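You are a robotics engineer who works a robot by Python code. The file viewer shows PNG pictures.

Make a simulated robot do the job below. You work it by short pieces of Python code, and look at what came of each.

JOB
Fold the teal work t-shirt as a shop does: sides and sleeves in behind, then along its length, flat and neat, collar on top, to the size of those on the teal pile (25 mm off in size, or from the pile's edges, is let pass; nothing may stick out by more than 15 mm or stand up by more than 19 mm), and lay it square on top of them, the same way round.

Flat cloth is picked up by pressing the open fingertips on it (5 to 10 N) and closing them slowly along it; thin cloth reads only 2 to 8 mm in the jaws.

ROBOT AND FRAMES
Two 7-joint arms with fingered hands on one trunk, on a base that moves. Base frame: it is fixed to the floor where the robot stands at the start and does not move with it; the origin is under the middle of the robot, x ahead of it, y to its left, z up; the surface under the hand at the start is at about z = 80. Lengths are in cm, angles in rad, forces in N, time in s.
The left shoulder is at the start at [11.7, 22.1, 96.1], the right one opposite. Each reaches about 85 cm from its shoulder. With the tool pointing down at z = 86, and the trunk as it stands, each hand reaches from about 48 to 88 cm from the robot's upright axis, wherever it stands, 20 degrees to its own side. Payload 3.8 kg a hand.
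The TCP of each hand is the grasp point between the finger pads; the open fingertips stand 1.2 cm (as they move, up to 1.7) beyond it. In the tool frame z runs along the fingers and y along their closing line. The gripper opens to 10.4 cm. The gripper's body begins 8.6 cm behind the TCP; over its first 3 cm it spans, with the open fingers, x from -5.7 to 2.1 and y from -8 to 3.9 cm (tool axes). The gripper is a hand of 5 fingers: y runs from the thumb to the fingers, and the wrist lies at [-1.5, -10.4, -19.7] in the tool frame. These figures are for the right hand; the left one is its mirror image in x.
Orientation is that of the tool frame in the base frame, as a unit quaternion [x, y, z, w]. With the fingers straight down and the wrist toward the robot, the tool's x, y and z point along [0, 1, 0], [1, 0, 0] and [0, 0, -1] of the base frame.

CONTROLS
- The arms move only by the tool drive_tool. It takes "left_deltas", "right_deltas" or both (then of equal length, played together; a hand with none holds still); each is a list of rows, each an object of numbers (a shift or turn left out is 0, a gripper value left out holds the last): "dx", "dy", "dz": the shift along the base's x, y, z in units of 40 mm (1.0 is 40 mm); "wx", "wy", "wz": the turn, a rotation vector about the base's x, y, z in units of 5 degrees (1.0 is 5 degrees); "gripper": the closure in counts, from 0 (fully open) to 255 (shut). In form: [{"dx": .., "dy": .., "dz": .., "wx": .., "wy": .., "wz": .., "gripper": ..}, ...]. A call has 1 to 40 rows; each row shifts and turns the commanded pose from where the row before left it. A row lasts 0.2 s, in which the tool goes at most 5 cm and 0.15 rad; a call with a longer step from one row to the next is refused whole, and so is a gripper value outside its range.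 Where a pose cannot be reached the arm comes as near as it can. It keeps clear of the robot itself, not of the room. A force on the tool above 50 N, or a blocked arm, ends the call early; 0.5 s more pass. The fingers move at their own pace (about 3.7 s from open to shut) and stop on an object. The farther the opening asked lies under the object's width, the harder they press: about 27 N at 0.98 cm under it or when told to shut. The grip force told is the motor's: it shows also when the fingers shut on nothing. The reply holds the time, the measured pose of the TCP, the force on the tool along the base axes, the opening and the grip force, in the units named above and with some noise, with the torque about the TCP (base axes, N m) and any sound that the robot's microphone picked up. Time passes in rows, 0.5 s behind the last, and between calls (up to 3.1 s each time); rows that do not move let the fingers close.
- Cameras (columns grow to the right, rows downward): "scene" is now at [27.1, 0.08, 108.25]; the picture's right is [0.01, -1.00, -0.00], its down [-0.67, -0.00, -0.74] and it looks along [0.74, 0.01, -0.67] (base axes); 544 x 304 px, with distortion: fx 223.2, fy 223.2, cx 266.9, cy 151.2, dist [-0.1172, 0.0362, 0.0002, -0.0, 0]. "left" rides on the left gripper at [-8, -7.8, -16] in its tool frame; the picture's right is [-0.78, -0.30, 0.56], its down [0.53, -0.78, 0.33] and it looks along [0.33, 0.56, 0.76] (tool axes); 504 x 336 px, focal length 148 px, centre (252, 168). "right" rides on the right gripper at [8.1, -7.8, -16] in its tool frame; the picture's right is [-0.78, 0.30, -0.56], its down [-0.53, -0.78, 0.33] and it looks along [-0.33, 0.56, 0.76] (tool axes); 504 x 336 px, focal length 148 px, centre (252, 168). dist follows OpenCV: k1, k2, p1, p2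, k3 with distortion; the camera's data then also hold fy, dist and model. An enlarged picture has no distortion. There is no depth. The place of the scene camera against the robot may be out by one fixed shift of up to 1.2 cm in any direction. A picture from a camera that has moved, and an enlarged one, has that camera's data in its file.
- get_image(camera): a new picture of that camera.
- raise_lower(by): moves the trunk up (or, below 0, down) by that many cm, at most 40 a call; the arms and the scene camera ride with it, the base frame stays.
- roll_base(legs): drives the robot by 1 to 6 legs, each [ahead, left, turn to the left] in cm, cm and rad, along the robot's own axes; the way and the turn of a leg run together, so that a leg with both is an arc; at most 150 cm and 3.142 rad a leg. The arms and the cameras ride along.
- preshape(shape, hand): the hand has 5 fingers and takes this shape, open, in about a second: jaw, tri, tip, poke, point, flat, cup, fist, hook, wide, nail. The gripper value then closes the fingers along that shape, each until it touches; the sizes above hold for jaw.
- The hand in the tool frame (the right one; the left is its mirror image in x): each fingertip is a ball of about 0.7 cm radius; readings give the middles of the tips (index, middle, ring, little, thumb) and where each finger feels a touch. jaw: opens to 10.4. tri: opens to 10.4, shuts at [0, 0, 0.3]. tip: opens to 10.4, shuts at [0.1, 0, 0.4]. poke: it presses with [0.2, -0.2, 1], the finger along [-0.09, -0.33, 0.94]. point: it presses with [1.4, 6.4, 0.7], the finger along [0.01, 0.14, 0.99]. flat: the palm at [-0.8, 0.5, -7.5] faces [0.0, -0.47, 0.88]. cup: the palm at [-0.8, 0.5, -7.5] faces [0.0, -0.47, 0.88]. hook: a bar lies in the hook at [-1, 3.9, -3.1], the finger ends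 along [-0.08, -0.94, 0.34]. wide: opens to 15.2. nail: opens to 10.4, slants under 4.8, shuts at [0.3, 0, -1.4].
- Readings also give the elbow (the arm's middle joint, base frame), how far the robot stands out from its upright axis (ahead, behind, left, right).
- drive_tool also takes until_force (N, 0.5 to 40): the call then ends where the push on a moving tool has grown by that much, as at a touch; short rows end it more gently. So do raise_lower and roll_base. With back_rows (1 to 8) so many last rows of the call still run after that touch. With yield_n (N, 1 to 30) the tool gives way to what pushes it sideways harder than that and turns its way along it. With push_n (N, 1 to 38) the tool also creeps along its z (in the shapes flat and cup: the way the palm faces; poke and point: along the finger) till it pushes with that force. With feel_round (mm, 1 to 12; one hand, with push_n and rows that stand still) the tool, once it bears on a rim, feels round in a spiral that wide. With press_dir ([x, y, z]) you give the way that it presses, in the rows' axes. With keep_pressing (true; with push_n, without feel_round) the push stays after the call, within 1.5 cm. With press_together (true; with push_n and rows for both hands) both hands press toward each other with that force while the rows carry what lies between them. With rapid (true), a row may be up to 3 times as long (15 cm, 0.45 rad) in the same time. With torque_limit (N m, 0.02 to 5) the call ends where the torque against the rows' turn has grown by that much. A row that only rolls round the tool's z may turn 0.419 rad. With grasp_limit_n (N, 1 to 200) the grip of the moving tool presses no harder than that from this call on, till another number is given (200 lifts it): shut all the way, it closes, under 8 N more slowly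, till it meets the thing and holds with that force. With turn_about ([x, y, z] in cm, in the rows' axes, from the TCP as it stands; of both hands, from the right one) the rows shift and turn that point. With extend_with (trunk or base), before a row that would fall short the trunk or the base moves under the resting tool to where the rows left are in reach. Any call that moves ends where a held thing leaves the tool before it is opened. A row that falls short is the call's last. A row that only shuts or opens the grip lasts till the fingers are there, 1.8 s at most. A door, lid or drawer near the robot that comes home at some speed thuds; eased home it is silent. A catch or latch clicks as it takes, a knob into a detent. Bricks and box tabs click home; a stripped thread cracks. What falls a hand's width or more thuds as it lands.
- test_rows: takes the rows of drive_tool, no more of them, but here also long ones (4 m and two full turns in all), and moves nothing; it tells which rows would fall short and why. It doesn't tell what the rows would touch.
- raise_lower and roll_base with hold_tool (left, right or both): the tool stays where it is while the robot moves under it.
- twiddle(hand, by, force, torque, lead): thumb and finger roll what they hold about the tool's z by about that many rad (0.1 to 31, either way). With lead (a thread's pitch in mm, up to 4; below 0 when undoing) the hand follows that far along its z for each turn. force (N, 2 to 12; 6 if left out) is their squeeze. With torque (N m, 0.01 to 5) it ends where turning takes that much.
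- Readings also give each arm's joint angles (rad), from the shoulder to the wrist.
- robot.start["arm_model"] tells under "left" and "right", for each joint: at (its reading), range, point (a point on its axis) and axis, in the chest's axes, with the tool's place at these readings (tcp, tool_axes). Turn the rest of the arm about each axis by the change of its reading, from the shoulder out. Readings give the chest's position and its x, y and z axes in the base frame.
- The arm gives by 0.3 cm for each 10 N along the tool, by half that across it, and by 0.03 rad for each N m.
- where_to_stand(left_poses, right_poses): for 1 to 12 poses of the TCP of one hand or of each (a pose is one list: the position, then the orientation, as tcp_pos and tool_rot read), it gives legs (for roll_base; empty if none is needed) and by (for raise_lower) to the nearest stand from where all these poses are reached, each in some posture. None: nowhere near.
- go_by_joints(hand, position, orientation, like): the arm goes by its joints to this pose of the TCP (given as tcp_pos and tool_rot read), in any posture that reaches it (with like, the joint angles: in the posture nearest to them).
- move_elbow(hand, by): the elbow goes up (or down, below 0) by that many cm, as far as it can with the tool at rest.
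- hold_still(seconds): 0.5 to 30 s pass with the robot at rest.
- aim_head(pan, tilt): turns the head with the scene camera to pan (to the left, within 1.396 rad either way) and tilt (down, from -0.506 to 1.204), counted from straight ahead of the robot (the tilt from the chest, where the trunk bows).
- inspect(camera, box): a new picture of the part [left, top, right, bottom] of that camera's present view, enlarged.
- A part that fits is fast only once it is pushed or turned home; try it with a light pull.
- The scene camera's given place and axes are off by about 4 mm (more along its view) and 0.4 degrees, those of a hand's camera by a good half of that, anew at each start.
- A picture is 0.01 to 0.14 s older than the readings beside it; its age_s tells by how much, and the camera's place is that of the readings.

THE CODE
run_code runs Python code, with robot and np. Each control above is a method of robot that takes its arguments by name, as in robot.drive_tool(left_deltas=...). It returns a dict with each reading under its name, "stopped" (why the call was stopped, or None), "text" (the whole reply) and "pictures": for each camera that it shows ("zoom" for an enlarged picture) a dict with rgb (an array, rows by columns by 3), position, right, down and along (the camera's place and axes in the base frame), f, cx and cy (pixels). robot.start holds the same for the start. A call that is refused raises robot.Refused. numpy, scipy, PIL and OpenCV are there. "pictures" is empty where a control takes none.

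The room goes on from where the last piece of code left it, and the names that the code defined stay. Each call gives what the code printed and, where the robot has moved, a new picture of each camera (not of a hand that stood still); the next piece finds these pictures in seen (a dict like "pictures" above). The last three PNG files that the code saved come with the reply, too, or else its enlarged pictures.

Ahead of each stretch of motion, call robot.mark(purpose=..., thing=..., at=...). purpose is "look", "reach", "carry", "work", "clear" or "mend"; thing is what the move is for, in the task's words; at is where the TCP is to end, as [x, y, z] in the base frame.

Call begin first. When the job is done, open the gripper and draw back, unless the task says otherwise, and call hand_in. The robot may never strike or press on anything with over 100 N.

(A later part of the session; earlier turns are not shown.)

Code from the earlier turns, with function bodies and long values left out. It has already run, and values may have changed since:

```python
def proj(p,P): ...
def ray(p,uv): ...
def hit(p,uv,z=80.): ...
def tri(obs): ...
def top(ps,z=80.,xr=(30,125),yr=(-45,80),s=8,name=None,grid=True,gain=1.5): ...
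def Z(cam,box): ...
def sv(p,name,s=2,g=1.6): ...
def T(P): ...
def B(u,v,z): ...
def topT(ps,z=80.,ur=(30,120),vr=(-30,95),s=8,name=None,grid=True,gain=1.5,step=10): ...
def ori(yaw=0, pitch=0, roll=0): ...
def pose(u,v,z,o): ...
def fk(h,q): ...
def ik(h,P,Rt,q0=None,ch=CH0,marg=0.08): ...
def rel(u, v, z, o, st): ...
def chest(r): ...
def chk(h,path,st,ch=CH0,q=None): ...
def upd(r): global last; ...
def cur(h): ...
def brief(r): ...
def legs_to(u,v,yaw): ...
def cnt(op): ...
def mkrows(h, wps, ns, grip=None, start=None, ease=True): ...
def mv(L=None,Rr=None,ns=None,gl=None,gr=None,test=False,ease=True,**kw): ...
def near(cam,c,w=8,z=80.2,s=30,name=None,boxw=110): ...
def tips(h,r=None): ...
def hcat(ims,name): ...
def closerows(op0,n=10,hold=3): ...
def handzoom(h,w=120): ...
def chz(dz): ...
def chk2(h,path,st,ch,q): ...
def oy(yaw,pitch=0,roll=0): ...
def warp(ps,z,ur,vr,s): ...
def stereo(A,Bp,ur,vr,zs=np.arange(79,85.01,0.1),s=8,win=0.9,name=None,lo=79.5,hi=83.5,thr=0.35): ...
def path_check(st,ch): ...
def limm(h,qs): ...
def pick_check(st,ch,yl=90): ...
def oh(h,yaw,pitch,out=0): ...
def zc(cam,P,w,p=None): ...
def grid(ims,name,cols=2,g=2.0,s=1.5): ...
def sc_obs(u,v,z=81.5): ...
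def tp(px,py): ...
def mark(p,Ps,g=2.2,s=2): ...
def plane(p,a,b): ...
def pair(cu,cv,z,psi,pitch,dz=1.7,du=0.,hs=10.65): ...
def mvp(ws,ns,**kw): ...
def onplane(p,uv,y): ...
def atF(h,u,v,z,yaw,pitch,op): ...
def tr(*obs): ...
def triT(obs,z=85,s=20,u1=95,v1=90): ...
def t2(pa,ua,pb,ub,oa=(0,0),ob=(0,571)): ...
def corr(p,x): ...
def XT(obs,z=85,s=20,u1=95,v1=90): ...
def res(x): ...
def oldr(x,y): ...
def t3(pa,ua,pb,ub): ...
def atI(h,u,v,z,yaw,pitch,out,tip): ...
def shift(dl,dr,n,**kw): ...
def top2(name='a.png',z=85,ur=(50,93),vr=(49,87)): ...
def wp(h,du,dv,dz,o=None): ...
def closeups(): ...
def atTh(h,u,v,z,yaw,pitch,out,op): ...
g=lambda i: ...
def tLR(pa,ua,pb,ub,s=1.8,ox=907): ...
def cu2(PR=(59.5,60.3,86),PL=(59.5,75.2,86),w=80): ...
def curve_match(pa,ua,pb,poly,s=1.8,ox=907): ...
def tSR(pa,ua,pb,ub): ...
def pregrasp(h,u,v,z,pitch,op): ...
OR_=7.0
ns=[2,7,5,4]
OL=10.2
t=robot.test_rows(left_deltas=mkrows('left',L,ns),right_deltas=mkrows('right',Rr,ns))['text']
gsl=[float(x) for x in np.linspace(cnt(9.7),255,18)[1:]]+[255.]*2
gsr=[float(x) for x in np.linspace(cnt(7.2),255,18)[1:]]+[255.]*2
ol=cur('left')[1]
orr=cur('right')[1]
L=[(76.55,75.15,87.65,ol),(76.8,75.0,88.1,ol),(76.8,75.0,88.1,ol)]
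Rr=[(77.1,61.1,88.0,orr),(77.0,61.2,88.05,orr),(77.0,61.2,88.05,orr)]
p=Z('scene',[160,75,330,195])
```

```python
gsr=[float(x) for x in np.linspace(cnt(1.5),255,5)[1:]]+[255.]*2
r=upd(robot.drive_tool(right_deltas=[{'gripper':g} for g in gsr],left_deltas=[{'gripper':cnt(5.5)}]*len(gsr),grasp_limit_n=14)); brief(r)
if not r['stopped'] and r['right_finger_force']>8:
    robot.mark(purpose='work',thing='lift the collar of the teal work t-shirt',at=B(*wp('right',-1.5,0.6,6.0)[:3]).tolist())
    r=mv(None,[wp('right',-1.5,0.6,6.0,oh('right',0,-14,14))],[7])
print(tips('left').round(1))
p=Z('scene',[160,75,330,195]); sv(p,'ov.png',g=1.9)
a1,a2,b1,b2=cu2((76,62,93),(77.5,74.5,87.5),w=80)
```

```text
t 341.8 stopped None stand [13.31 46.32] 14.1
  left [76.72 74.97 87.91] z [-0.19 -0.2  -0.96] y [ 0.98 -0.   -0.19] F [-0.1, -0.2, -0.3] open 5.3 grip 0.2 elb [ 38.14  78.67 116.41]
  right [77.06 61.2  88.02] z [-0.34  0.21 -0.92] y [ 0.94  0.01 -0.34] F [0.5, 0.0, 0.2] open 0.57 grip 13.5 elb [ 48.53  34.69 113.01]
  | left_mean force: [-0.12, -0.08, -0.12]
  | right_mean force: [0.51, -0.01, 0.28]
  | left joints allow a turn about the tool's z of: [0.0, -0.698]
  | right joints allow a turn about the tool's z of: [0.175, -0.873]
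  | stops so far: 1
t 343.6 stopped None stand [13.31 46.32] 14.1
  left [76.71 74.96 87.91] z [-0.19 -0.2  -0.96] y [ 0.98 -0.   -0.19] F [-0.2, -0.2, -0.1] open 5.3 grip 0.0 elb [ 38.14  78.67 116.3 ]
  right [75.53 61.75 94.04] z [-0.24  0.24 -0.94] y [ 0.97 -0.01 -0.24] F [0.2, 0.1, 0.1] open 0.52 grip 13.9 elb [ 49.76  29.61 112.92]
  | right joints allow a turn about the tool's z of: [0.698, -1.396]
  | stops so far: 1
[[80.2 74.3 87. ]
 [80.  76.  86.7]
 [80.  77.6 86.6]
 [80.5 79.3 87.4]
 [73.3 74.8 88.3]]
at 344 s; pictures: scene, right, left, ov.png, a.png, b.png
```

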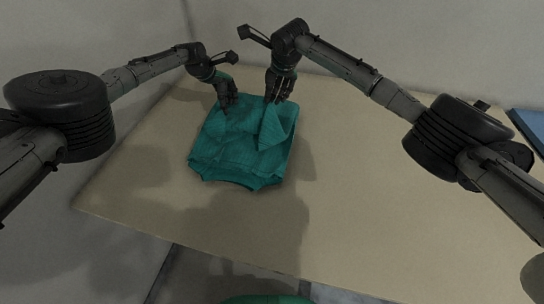

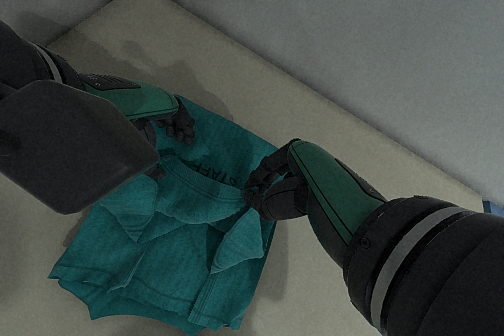

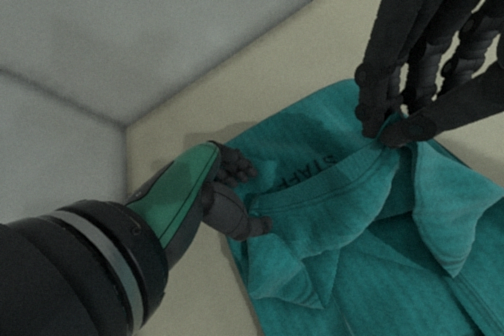

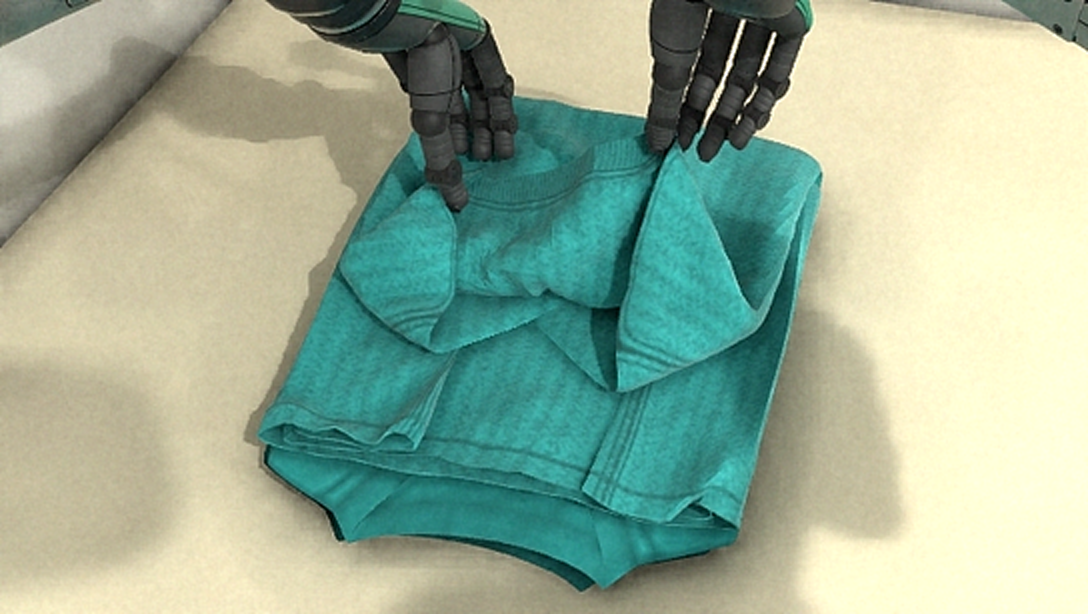

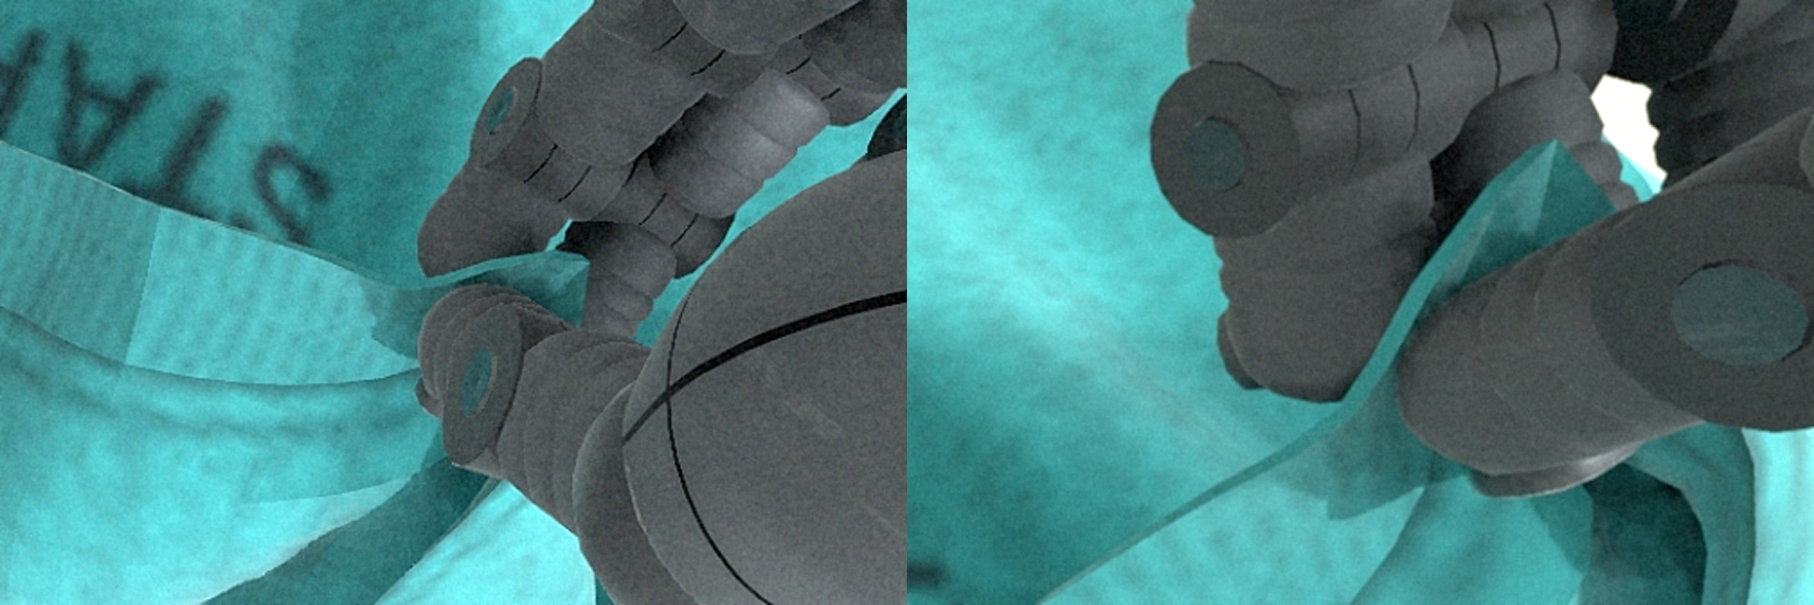

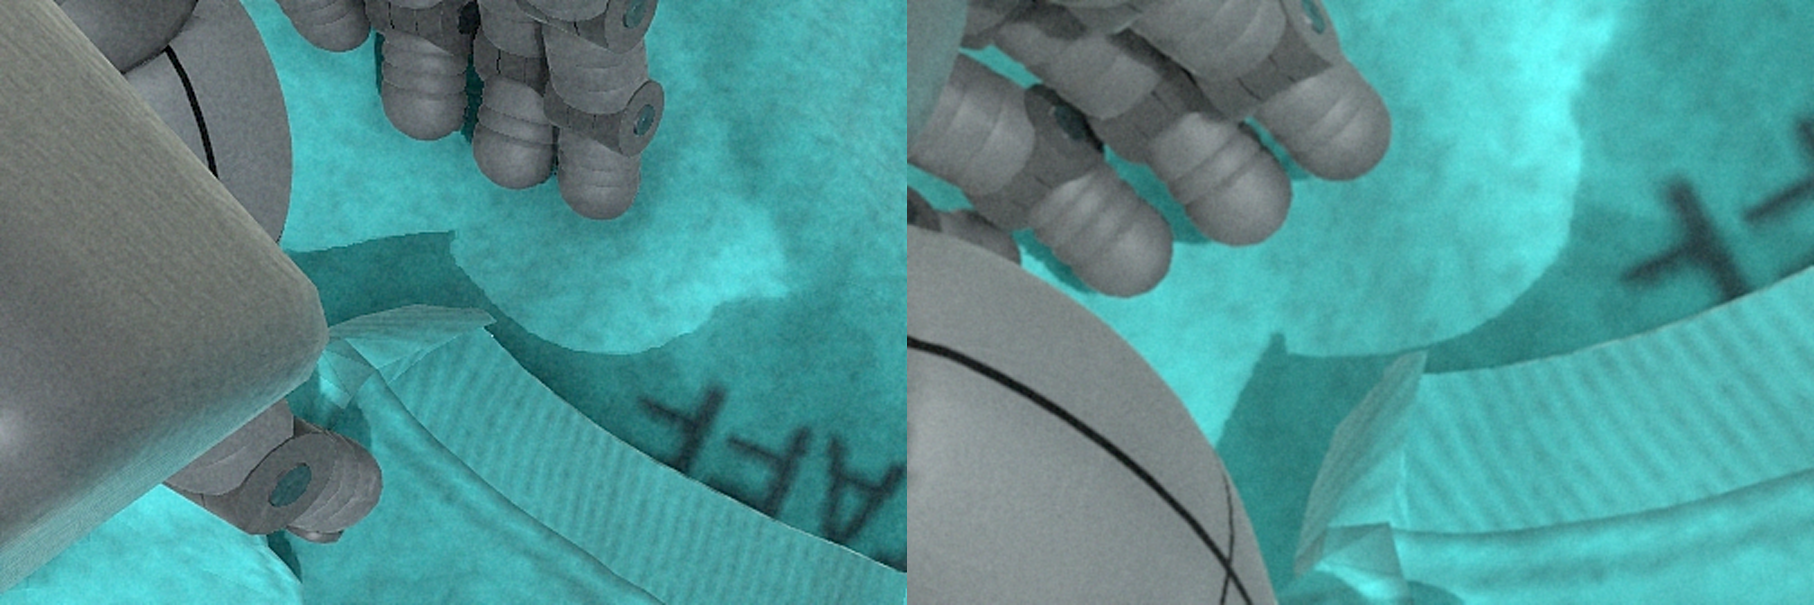

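```python
print('tip',tLR(b1,(496,320),b2,(1426,353)))
print('seam',tLR(b1,(378,378),b2,(1392,522)),tLR(b1,(345,345),b2,(1318,530)))
print('idx',tLR(b1,(600,180),b2,(1335,125)),tips('left')[0].round(1))
print('mid',tLR(b1,(513,150),b2,(1235,190)),tips('left')[1].round(1))
for ua in [(495,338),(560,400),(660,462),(800,530)]:
    print(curve_match(b1,ua,b2,[(1422,375),(1500,370),(1620,345),(1740,298),(1813,265)]))
print('F letter',tLR(b1,(712,393),b2,(1680,187)))
print(T(b1['position']),T(b2['position']))
```

```text
tip (array([77.9, 74.4, 85.6]), [1.0, 1.5])
seam (array([76.2, 75.7, 85.3]), [0.9, 1.4]) (array([76.8, 77.2, 83.6]), [1.4, 1.9])
idx (array([81.6, 74.6, 84.6]), [0.3, 0.4]) [80.2 74.3 87. ]
mid (array([81.4, 76.2, 84.6]), [0.9, 1.2]) [80.  76.  86.7]
(np.float64(0.0), array([77.9, 74.7, 84.2]), array([1433.,  374.]))
(np.float64(0.0), array([77.2, 72.9, 85.1]), array([1566.,  356.]))
(np.float64(nan), array([ 70.3,  65.9, 120.7]), array([1422.,  375.]))
(np.float64(nan), array([ 68.3,  64.8, 130.8]), array([1422.,  375.]))
F letter (array([78.7, 70.7, 84.4]), [0.0, 0.0])
[ 72.27  65.8  112.78] [ 72.99  70.33 106.19]
at 344 s; pictures: none, as the robot has not moved
```

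```python
L=[wp('left',-1.4,-0.9,0.1,oh('left',0,-14,13))]; Rr=[(71.5,61.6,96.8,oh('right',0,-6,15))]
t=robot.test_rows(left_deltas=mkrows('left',L,[6]),right_deltas=mkrows('right',Rr,[6]))['text']; print(t.split('\n')[0])
for a_,b_ in zip(L,Rr): print((B(*a_[:3])+a_[3].apply([-8,-7.8,-16])-B(*b_[:3])-b_[3].apply([8.1,-7.8,-16])).round(1))
if t.startswith('every row'):
    robot.mark(purpose='work',thing='lift the collar of the teal work t-shirt',at=B(*Rr[-1][:3]).tolist())
    r=mv(L,Rr,[6])
    print(tips('left').round(1))
    p=Z('scene',[175,75,275,150]); sv(p,'ov.png',g=1.9)
    a1,a2,b1,b2=cu2((76,62,93),(76,74,88),w=80)
```

```text
every row is in reach
[ 7.3  2.9 -8.3]
t 345.4 stopped None stand [13.31 46.32] 14.1
  left [75.29 74.1  88.08] z [-0.24 -0.23 -0.94] y [ 0.97 -0.01 -0.25] F [0.2, 0.0, 0.3] open 5.3 grip 0.0 elb [ 37.75  79.81 116.89]
  right [71.55 61.62 96.7 ] z [-0.1   0.26 -0.96] y [ 0.99  0.   -0.1 ] F [0.3, 0.1, 0.3] open 0.52 grip 13.9 elb [ 49.84  25.13 112.29]
  | left joints allow a turn about the tool's z of: [0.175, -0.698]
  | right joints allow a turn about the tool's z of: [1.222, -1.92]
  | stops so far: 1
[[78.7 73.4 87. ]
 [78.5 75.1 86.6]
 [78.6 76.7 86.6]
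 [79.  78.4 87.3]
 [71.9 74.  88.6]]
at 345 s; pictures: scene, right, left, ov.png, a.png, b.png
```

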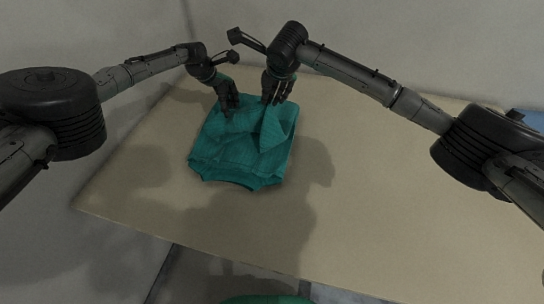

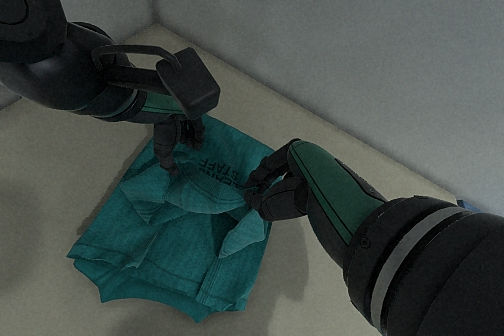

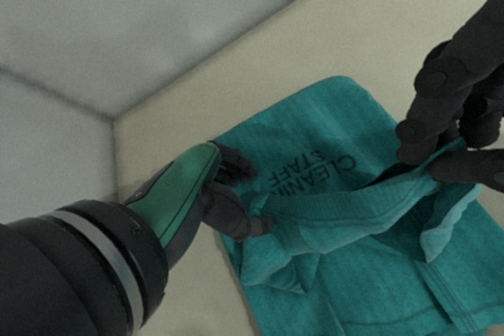

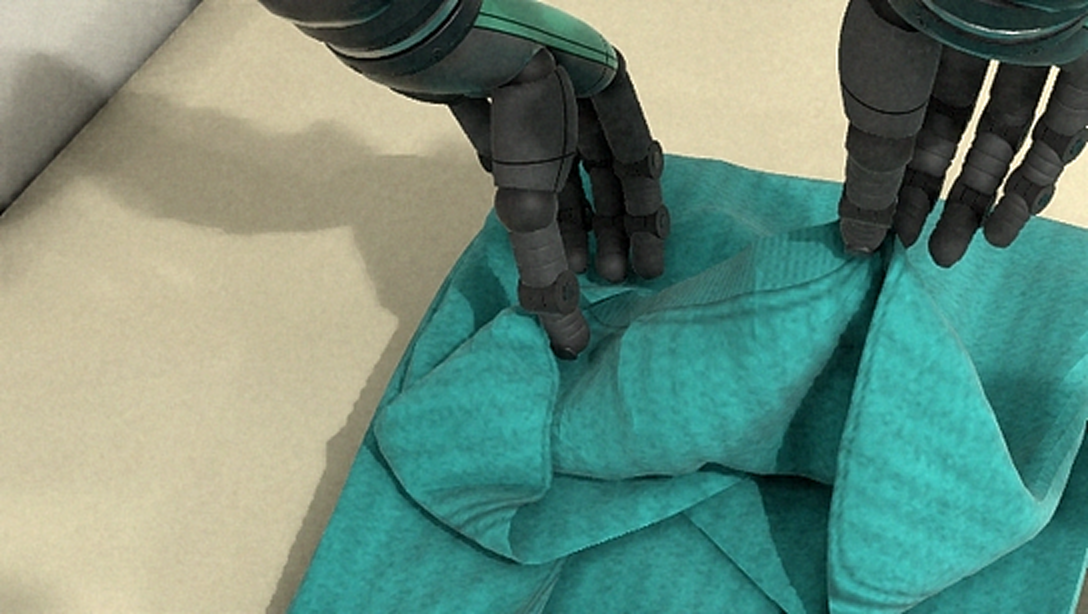

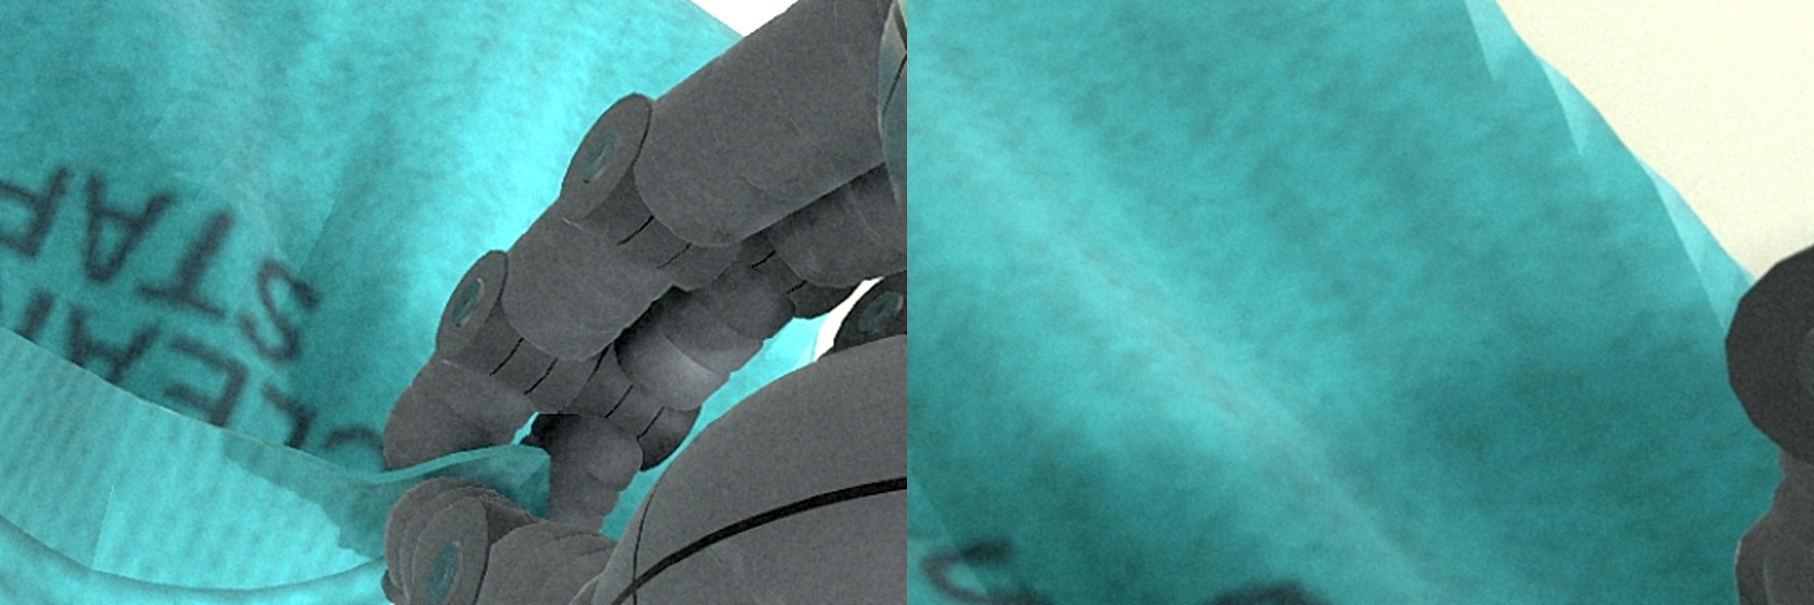

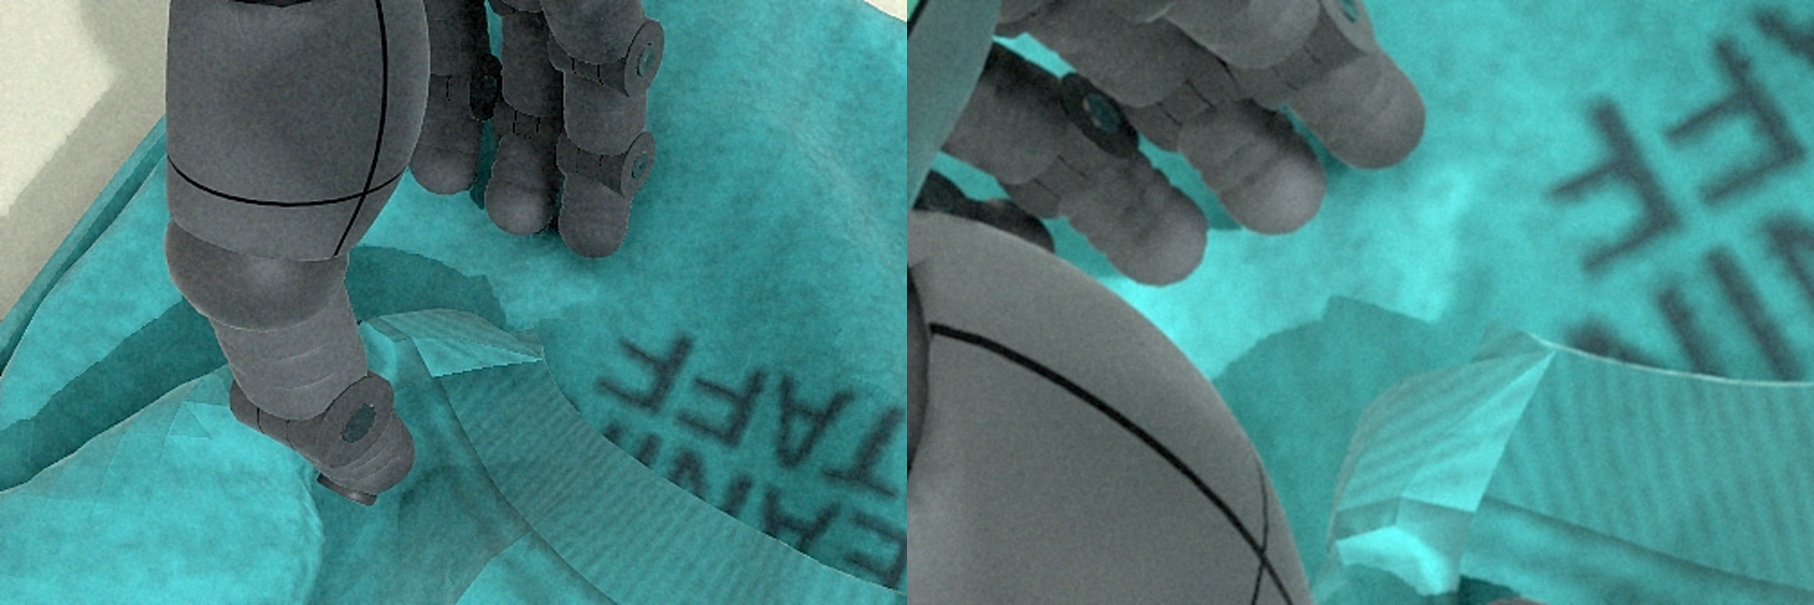

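```python
s3=zc('scene',(75.5,73,88),36); pl=robot.get_image(camera='left')['pictures']['left']; pr=robot.get_image(camera='right')['pictures']['right']
l3=zc('left',(75,72.5,88),120,pl); r3=zc('right',(75,72.5,88),70,pr)
grid([s3,r3,l3],'a.png',cols=2,s=1.7,g=1.9)
for nm,p_ in (('s',s3),('r',r3),('l',l3)): print(nm,[(proj(p_,B(*x))*1.7).round().tolist() for x in tips('left')[[0,1,4]]])
```

```text
s [[543.0, 173.0], [427.0, 179.0], [308.0, 396.0]]
r [[505.0, 115.0], [405.0, 86.0], [210.0, 415.0]]
l [[327.0, 146.0], [264.0, 191.0], [426.0, 495.0]]
at 345 s; pictures: a.png
```

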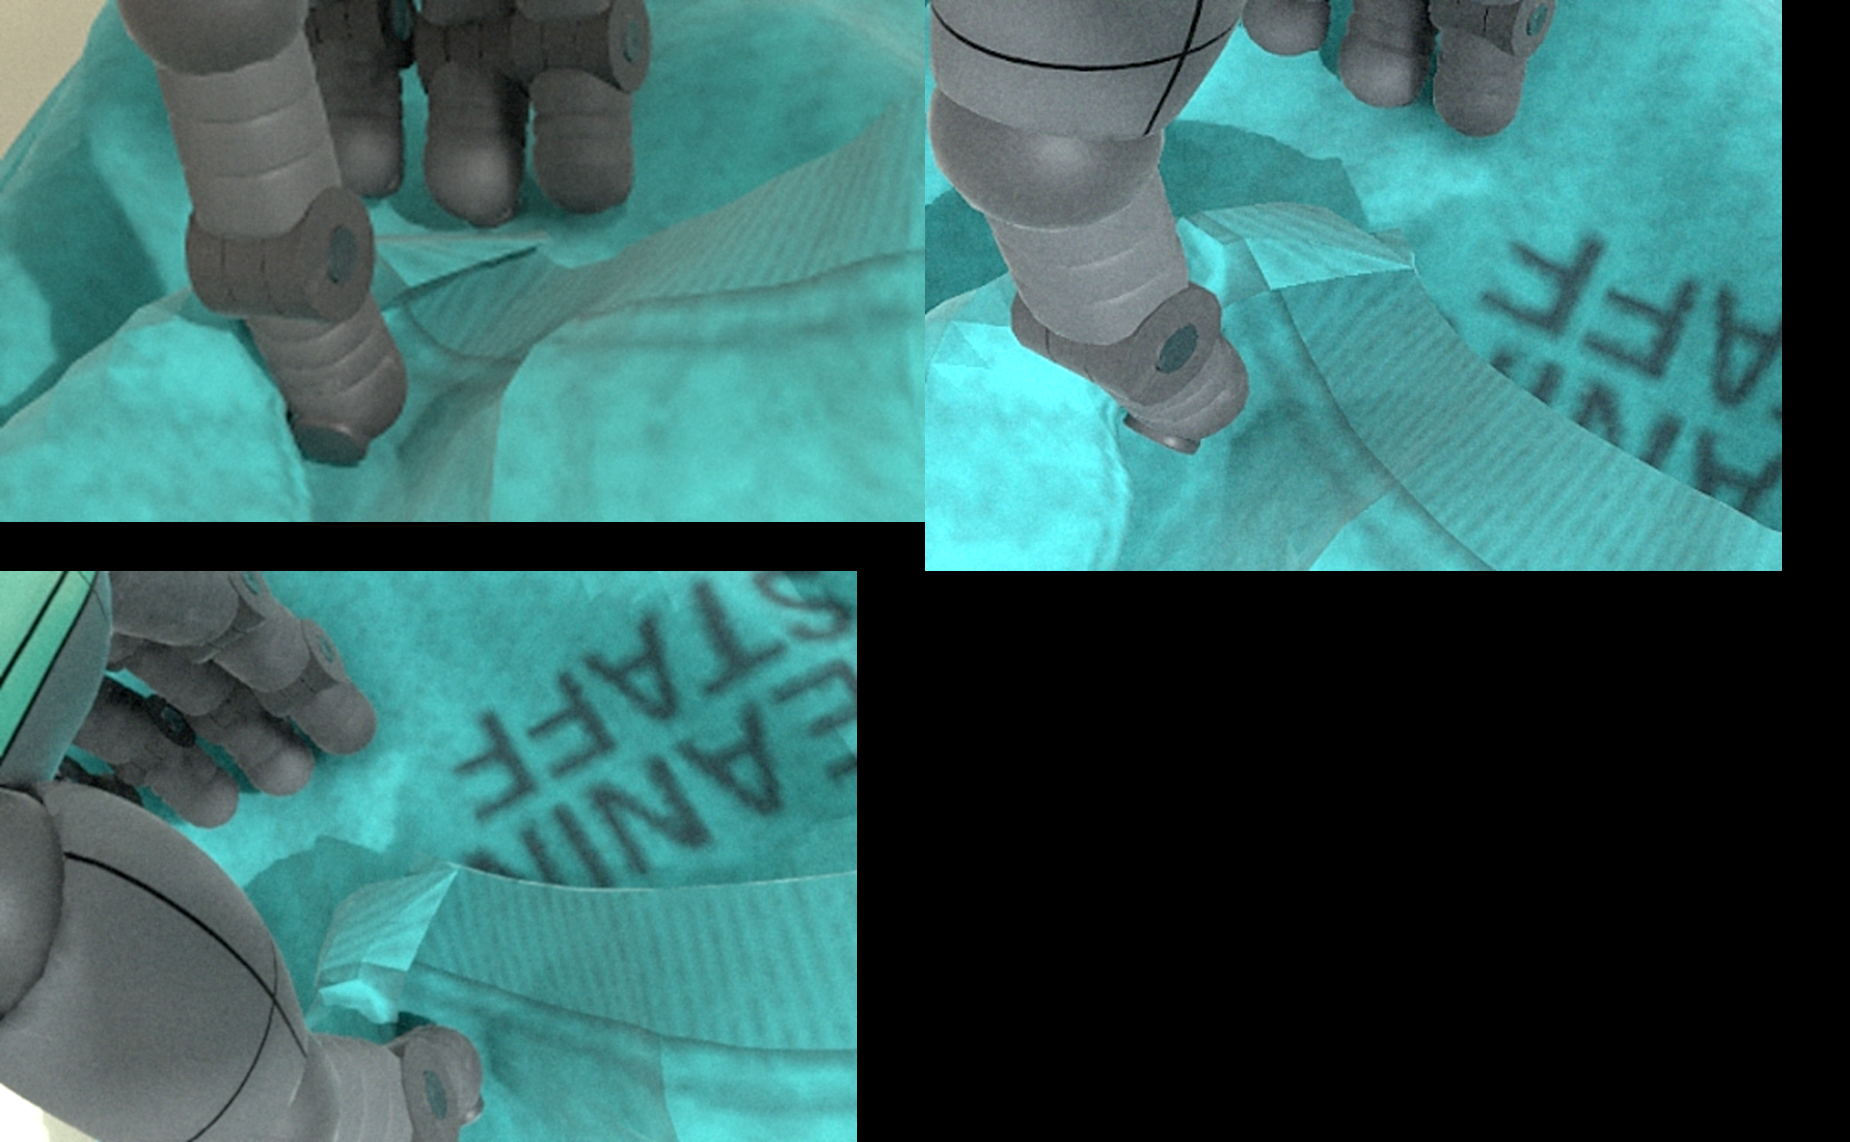

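```python
s=1.7
print('tip',tSR(s3,(540,249),r3,(1413,267)))
print('seam',tSR(s3,(408,290),r3,(1275,290)))
print('idx',tSR(s3,(583,168),r3,(1477,93)),tips('left')[0].round(1))
print('mid',tSR(s3,(473,178),r3,(1381,66)),tips('left')[1].round(1))
print('thumb',tSR(s3,(348,395),r3,(1195,395)),tips('left')[4].round(1))
for ua in [(580,267),(660,235),(740,195),(830,160)]:
    print(curve_match(s3,ua,r3,[(1413,267),(1440,312),(1485,360),(1600,425),(1700,485),(1780,530)],s=1.7,ox=925))
```

```text
tip (array([75.6, 72.1, 88.4]), [5.4, 5.2])
seam (array([74.4, 73.5, 88.4]), [3.4, 3.4])
idx (array([79.7, 73.3, 86.2]), [2.2, 2.1]) [78.7 73.4 87. ]
mid (array([79.6, 74.9, 85.8]), [0.9, 0.9]) [78.5 75.1 86.6]
thumb (array([72.6, 73.7, 88.1]), [3.5, 3.5]) [71.9 74.  88.6]
(np.float64(0.4), array([75.4, 71.6, 88.3]), array([1428.,  292.]))
(np.float64(0.4), array([74.1, 69.9, 90.2]), array([1492.,  364.]))
(np.float64(0.8), array([73.6, 68.6, 91.5]), array([1564.,  405.]))
(np.float64(0.4), array([73. , 67.2, 92.7]), array([1652.,  456.]))
at 345 s; pictures: none, as the robot has not moved
```

```python
gsl=[cnt(5.3)]*2+[float(x) for x in np.linspace(cnt(5.3),255,11)[1:]]+[255.]*2
ol=cur('left')[1]; orr=oh('right',0,-6,16)
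L=[(74.6,73.7,88.0,ol),(74.0,73.5,88.3,ol),(74.0,73.5,88.3,ol)]; Rr=[(71.6,62.6,96.0,orr),(71.6,62.7,95.9,orr),(71.6,62.7,95.9,orr)]
ns=[4,8,2]
t=robot.test_rows(left_deltas=mkrows('left',L,ns),right_deltas=mkrows('right',Rr,ns))['text']; print(t.split('\n')[0])
for a_,b_ in zip(L,Rr): print((B(*a_[:3])+a_[3].apply([-8,-7.8,-16])-B(*b_[:3])-b_[3].apply([8.1,-7.8,-16])).round(1))
if t.startswith('every row'):
    robot.mark(purpose='reach',thing='left collar tip of the teal work t-shirt',at=B(*L[-1][:3]).tolist())
    r=mv(L,Rr,ns,gl=lambda i:gsl[i],grasp_limit_n=14)
    p=Z('scene',[175,75,275,150]); sv(p,'ov.png',g=1.9)
    a1,a2,b1,b2=cu2((72,63,95),(74,73.5,88),w=80)
```

```text
every row is in reach
[ 6.3  2.2 -7.6]
[ 5.6  2.  -7.2]
[ 5.6  2.  -7.2]
t 348.7 stopped None stand [13.31 46.32] 14.1
  left [74.01 73.49 88.27] z [-0.24 -0.22 -0.94] y [ 0.97 -0.01 -0.25] F [0.1, -0.3, 0.0] open 0.94 grip 14.3 elb [ 36.87  82.19 117.8 ]
  right [71.57 62.62 95.97] z [-0.1   0.27 -0.96] y [ 0.99  0.01 -0.1 ] F [0.1, -0.1, 0.2] open 0.52 grip 14.0 elb [ 49.66  25.81 111.9 ]
  | left_mean force: [0.06, -0.24, -0.07]
  | right_mean force: [0.1, -0.15, 0.22]
  | left joints allow a turn about the tool's z of: [0.349, -0.873]
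  | right joints allow a turn about the tool's z of: [1.222, -1.92]
  | stops so far: 1
at 349 s; pictures: scene, right, left, ov.png, a.png, b.png
```

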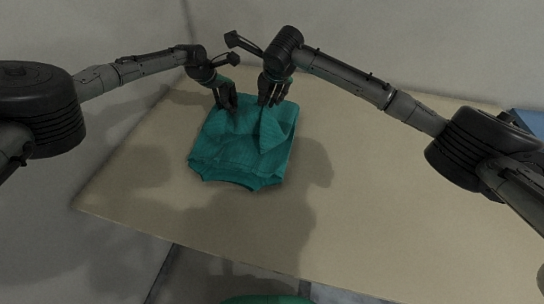

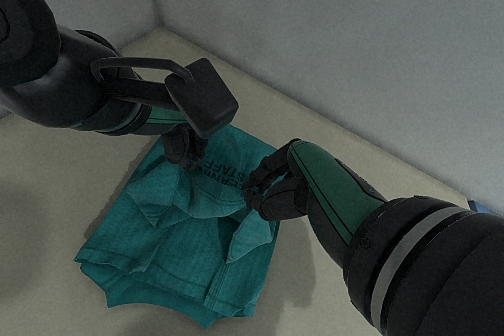

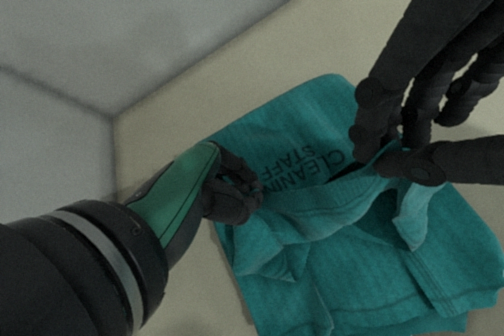

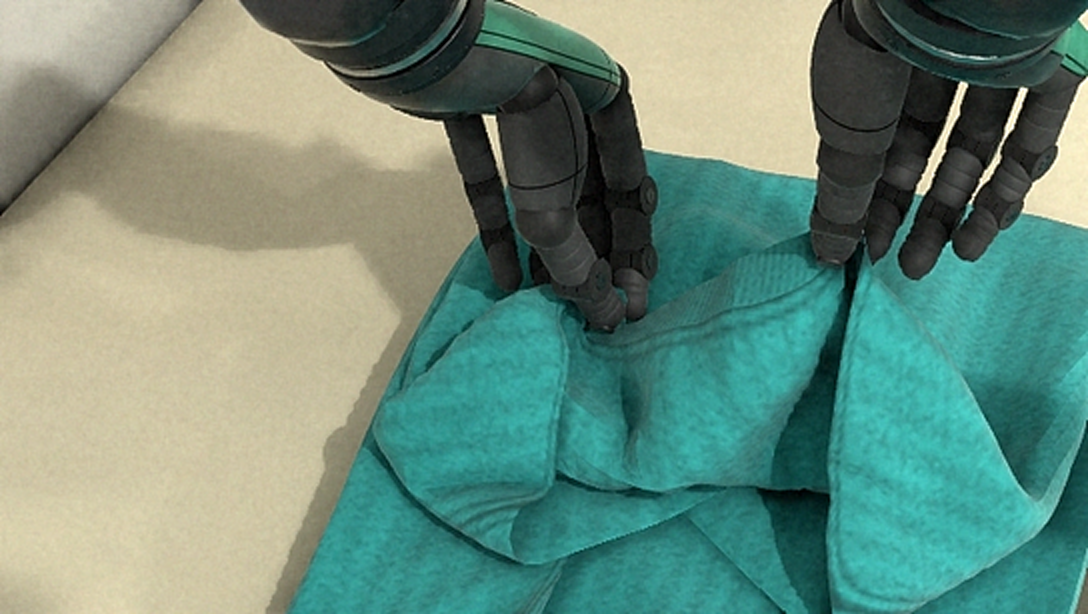

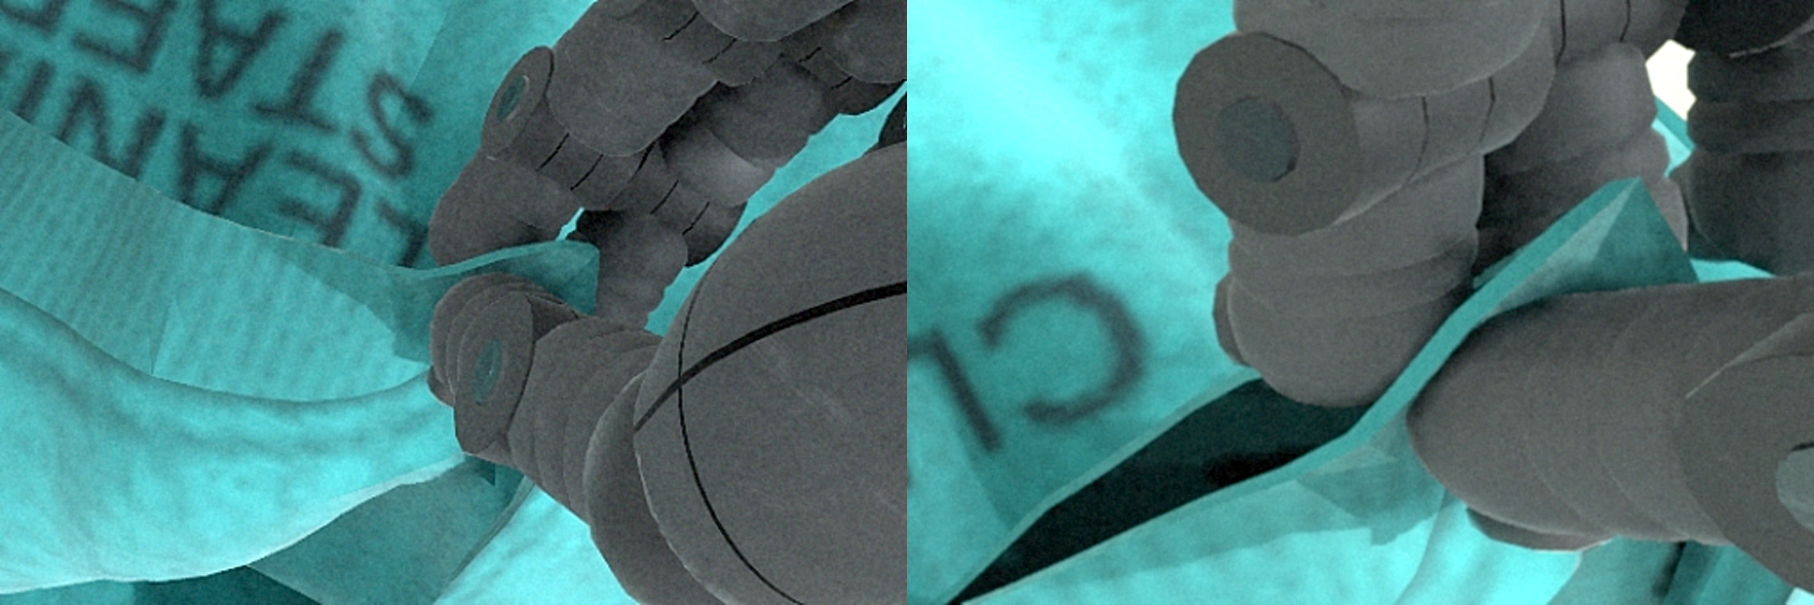

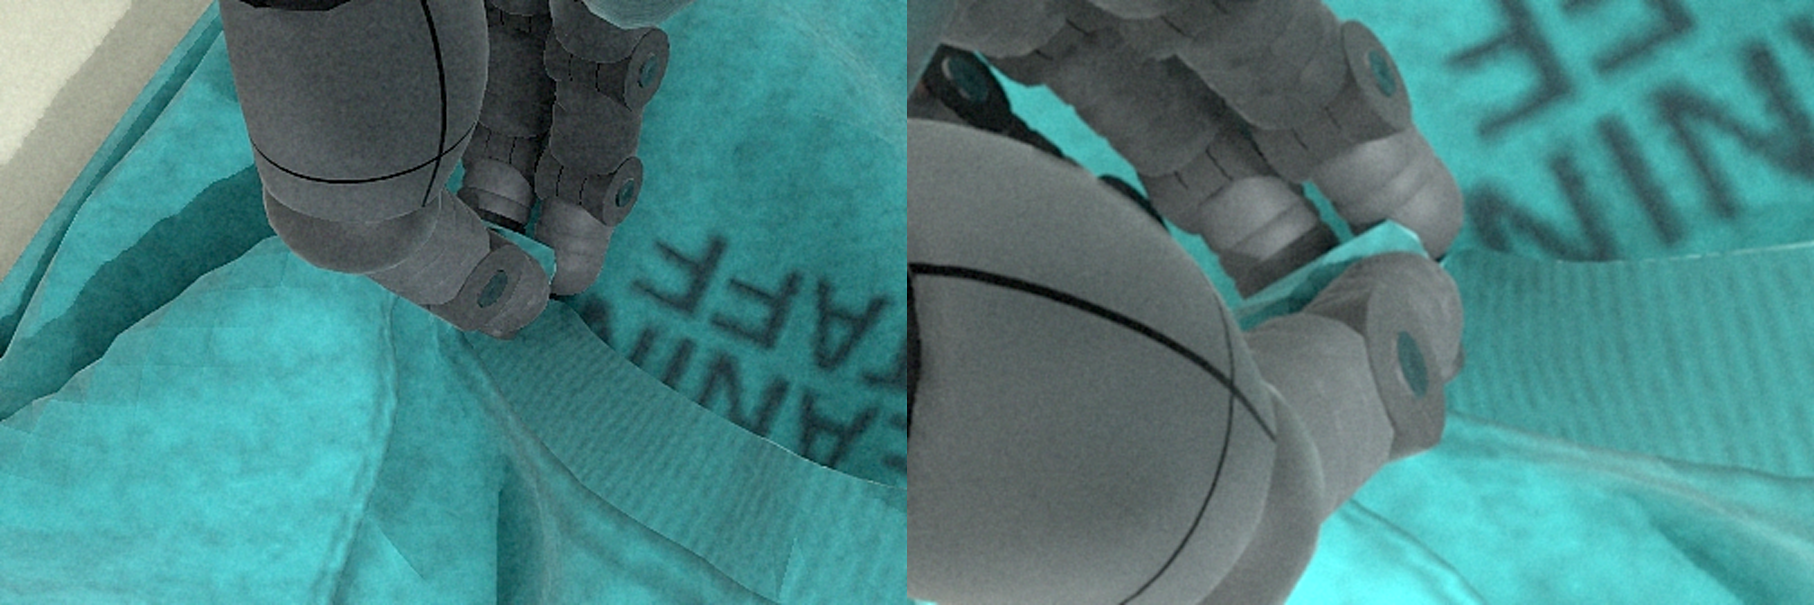

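```python
L=[(72.0,74.6,91.5,oh('left',0,-8,14)),(66,74.2,94.8,oh('left',0,6,14)),(59.8,74.1,92.0,oh('left',0,24,14))]
Rr=[(70.3,61.5,95.8,oh('right',0,-3,16)),(66,60.4,94.8,oh('right',0,6,14)),(59.8,60.3,92.0,oh('right',0,24,14))]
ns=[4,5,6]
t=robot.test_rows(left_deltas=mkrows('left',L,ns),right_deltas=mkrows('right',Rr,ns))['text']; print(t.split('\n')[0])
for a_,b_ in zip(L,Rr): print(np.linalg.norm(np.array(a_[:3])-b_[:3]).round(1),np.linalg.norm(B(*a_[:3])+a_[3].apply([-8,-7.8,-16])-B(*b_[:3])-b_[3].apply([8.1,-7.8,-16])).round(1))
if t.startswith('every row'):
    robot.mark(purpose='work',thing='lay the collar of the teal work t-shirt forward',at=B(*L[-1][:3]).tolist())
    r=mv(L,Rr,ns)
    p=Z('scene',[160,75,330,195]); sv(p,'ov.png',g=1.9)
    w1=Z('right',[30,80,330,280]); w2=Z('left',[174,80,474,280]); grid([w1,w2],'a.png',cols=2,s=1.8,g=1.9)
```

```text
every row is in reach
13.9 7.8
13.8 5.9
13.8 5.9
t 352.3 stopped None stand [13.31 46.32] 14.1
  left [59.8  74.08 91.92] z [ 0.4  -0.25 -0.88] y [0.91 0.01 0.41] F [0.1, -0.3, 0.0] open 0.78 grip 13.6 elb [ 16.77  96.9  116.8 ]
  right [59.85 60.38 92.02] z [ 0.39  0.24 -0.89] y [ 0.92 -0.    0.4 ] F [-1.0, 0.3, 0.3] open 0.44 grip 13.9 elb [ 47.48  21.66 107.33]
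  | left joints allow a turn about the tool's z of: [5.585, -2.443]
  | right joints allow a turn about the tool's z of: [1.047, -6.283]
  | stops so far: 1
at 353 s; pictures: scene, right, left, ov.png, a.png
```

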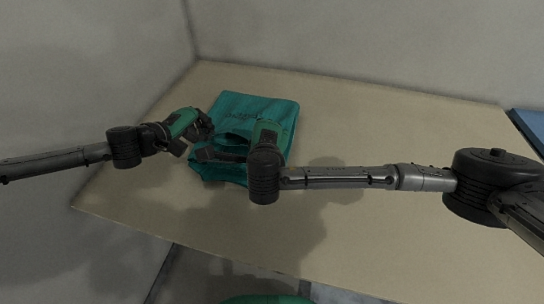

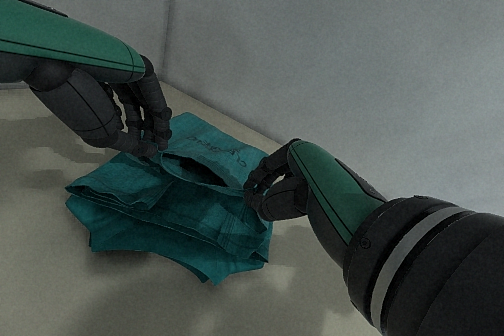

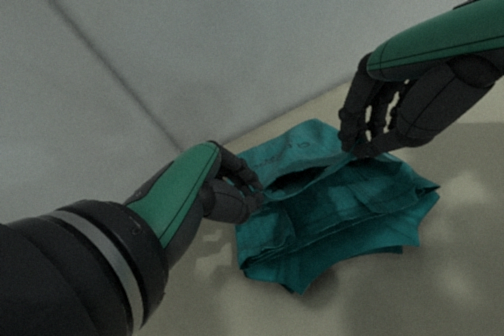

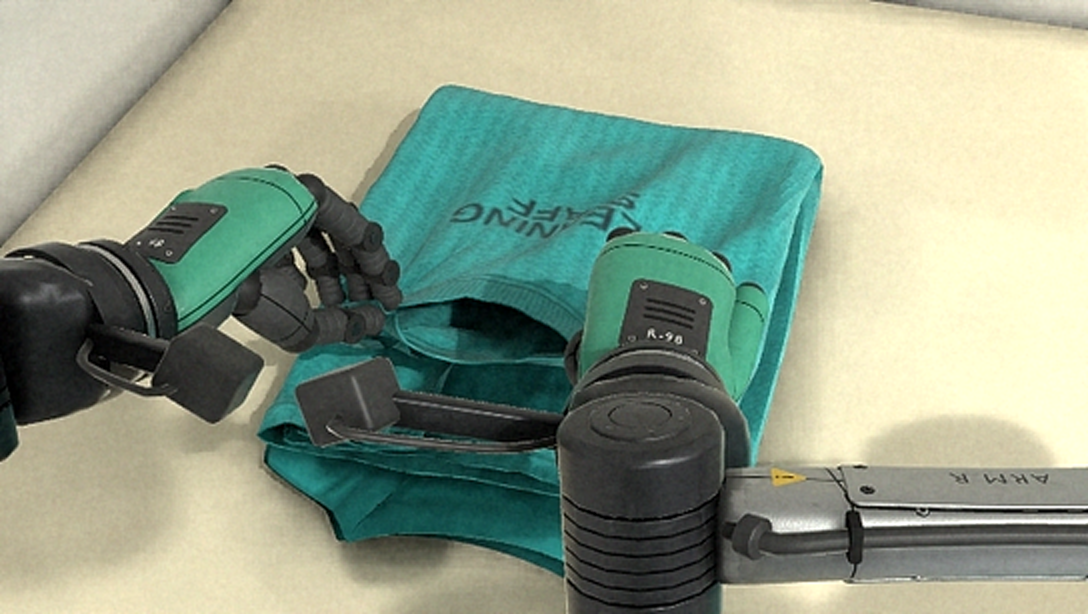

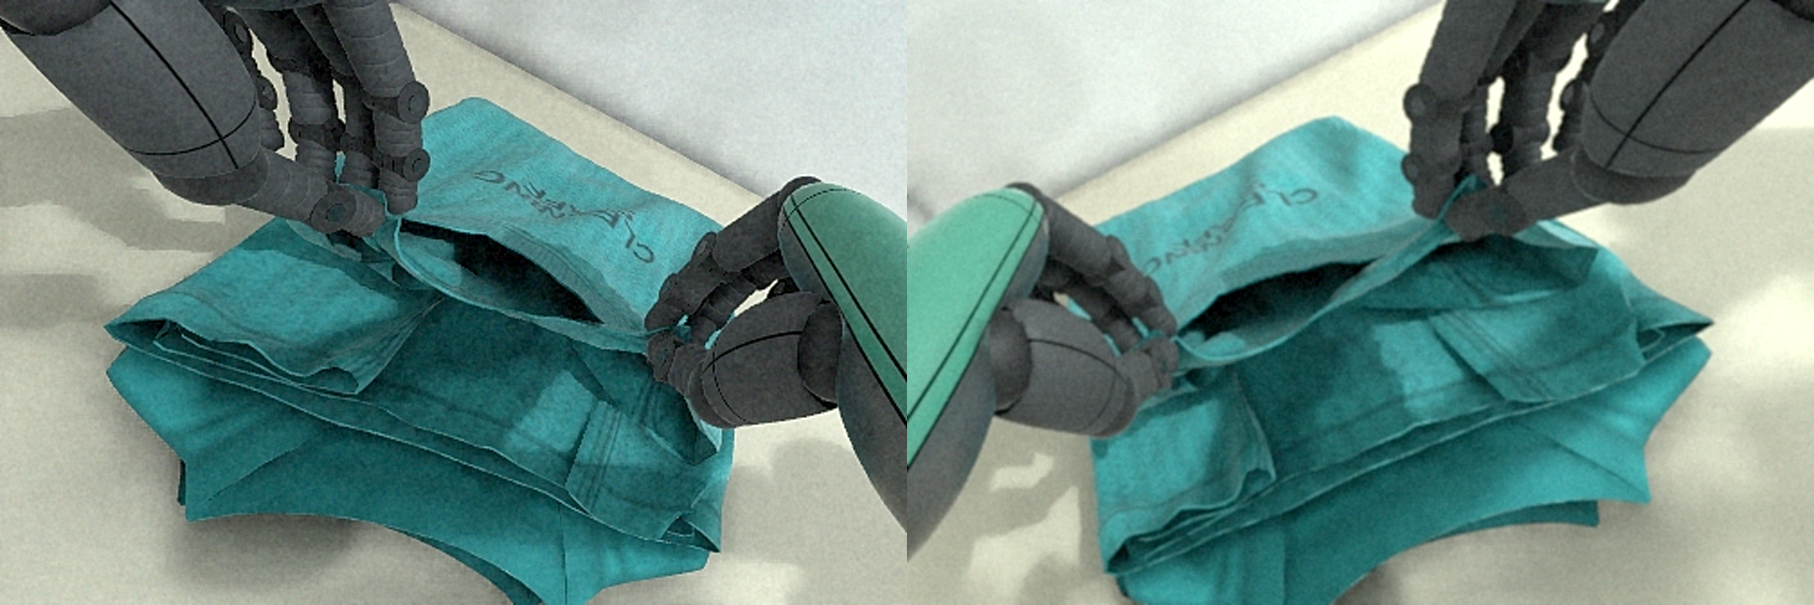

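```python
pr=robot.get_image(camera='right')['pictures']['right']; pl=robot.get_image(camera='left')['pictures']['left']
b1=zc('right',(63,76.5,88),80,pr); b2=zc('left',(63,76,87),90,pl); s1=zc('scene',(64,77.5,88),45)
a2=zc('left',(62,57,88),80,pl)
grid([b1,b2,s1,a2],'a.png',cols=2,s=1.7,g=2.2)
```

```text
at 353 s; pictures: a.png
```

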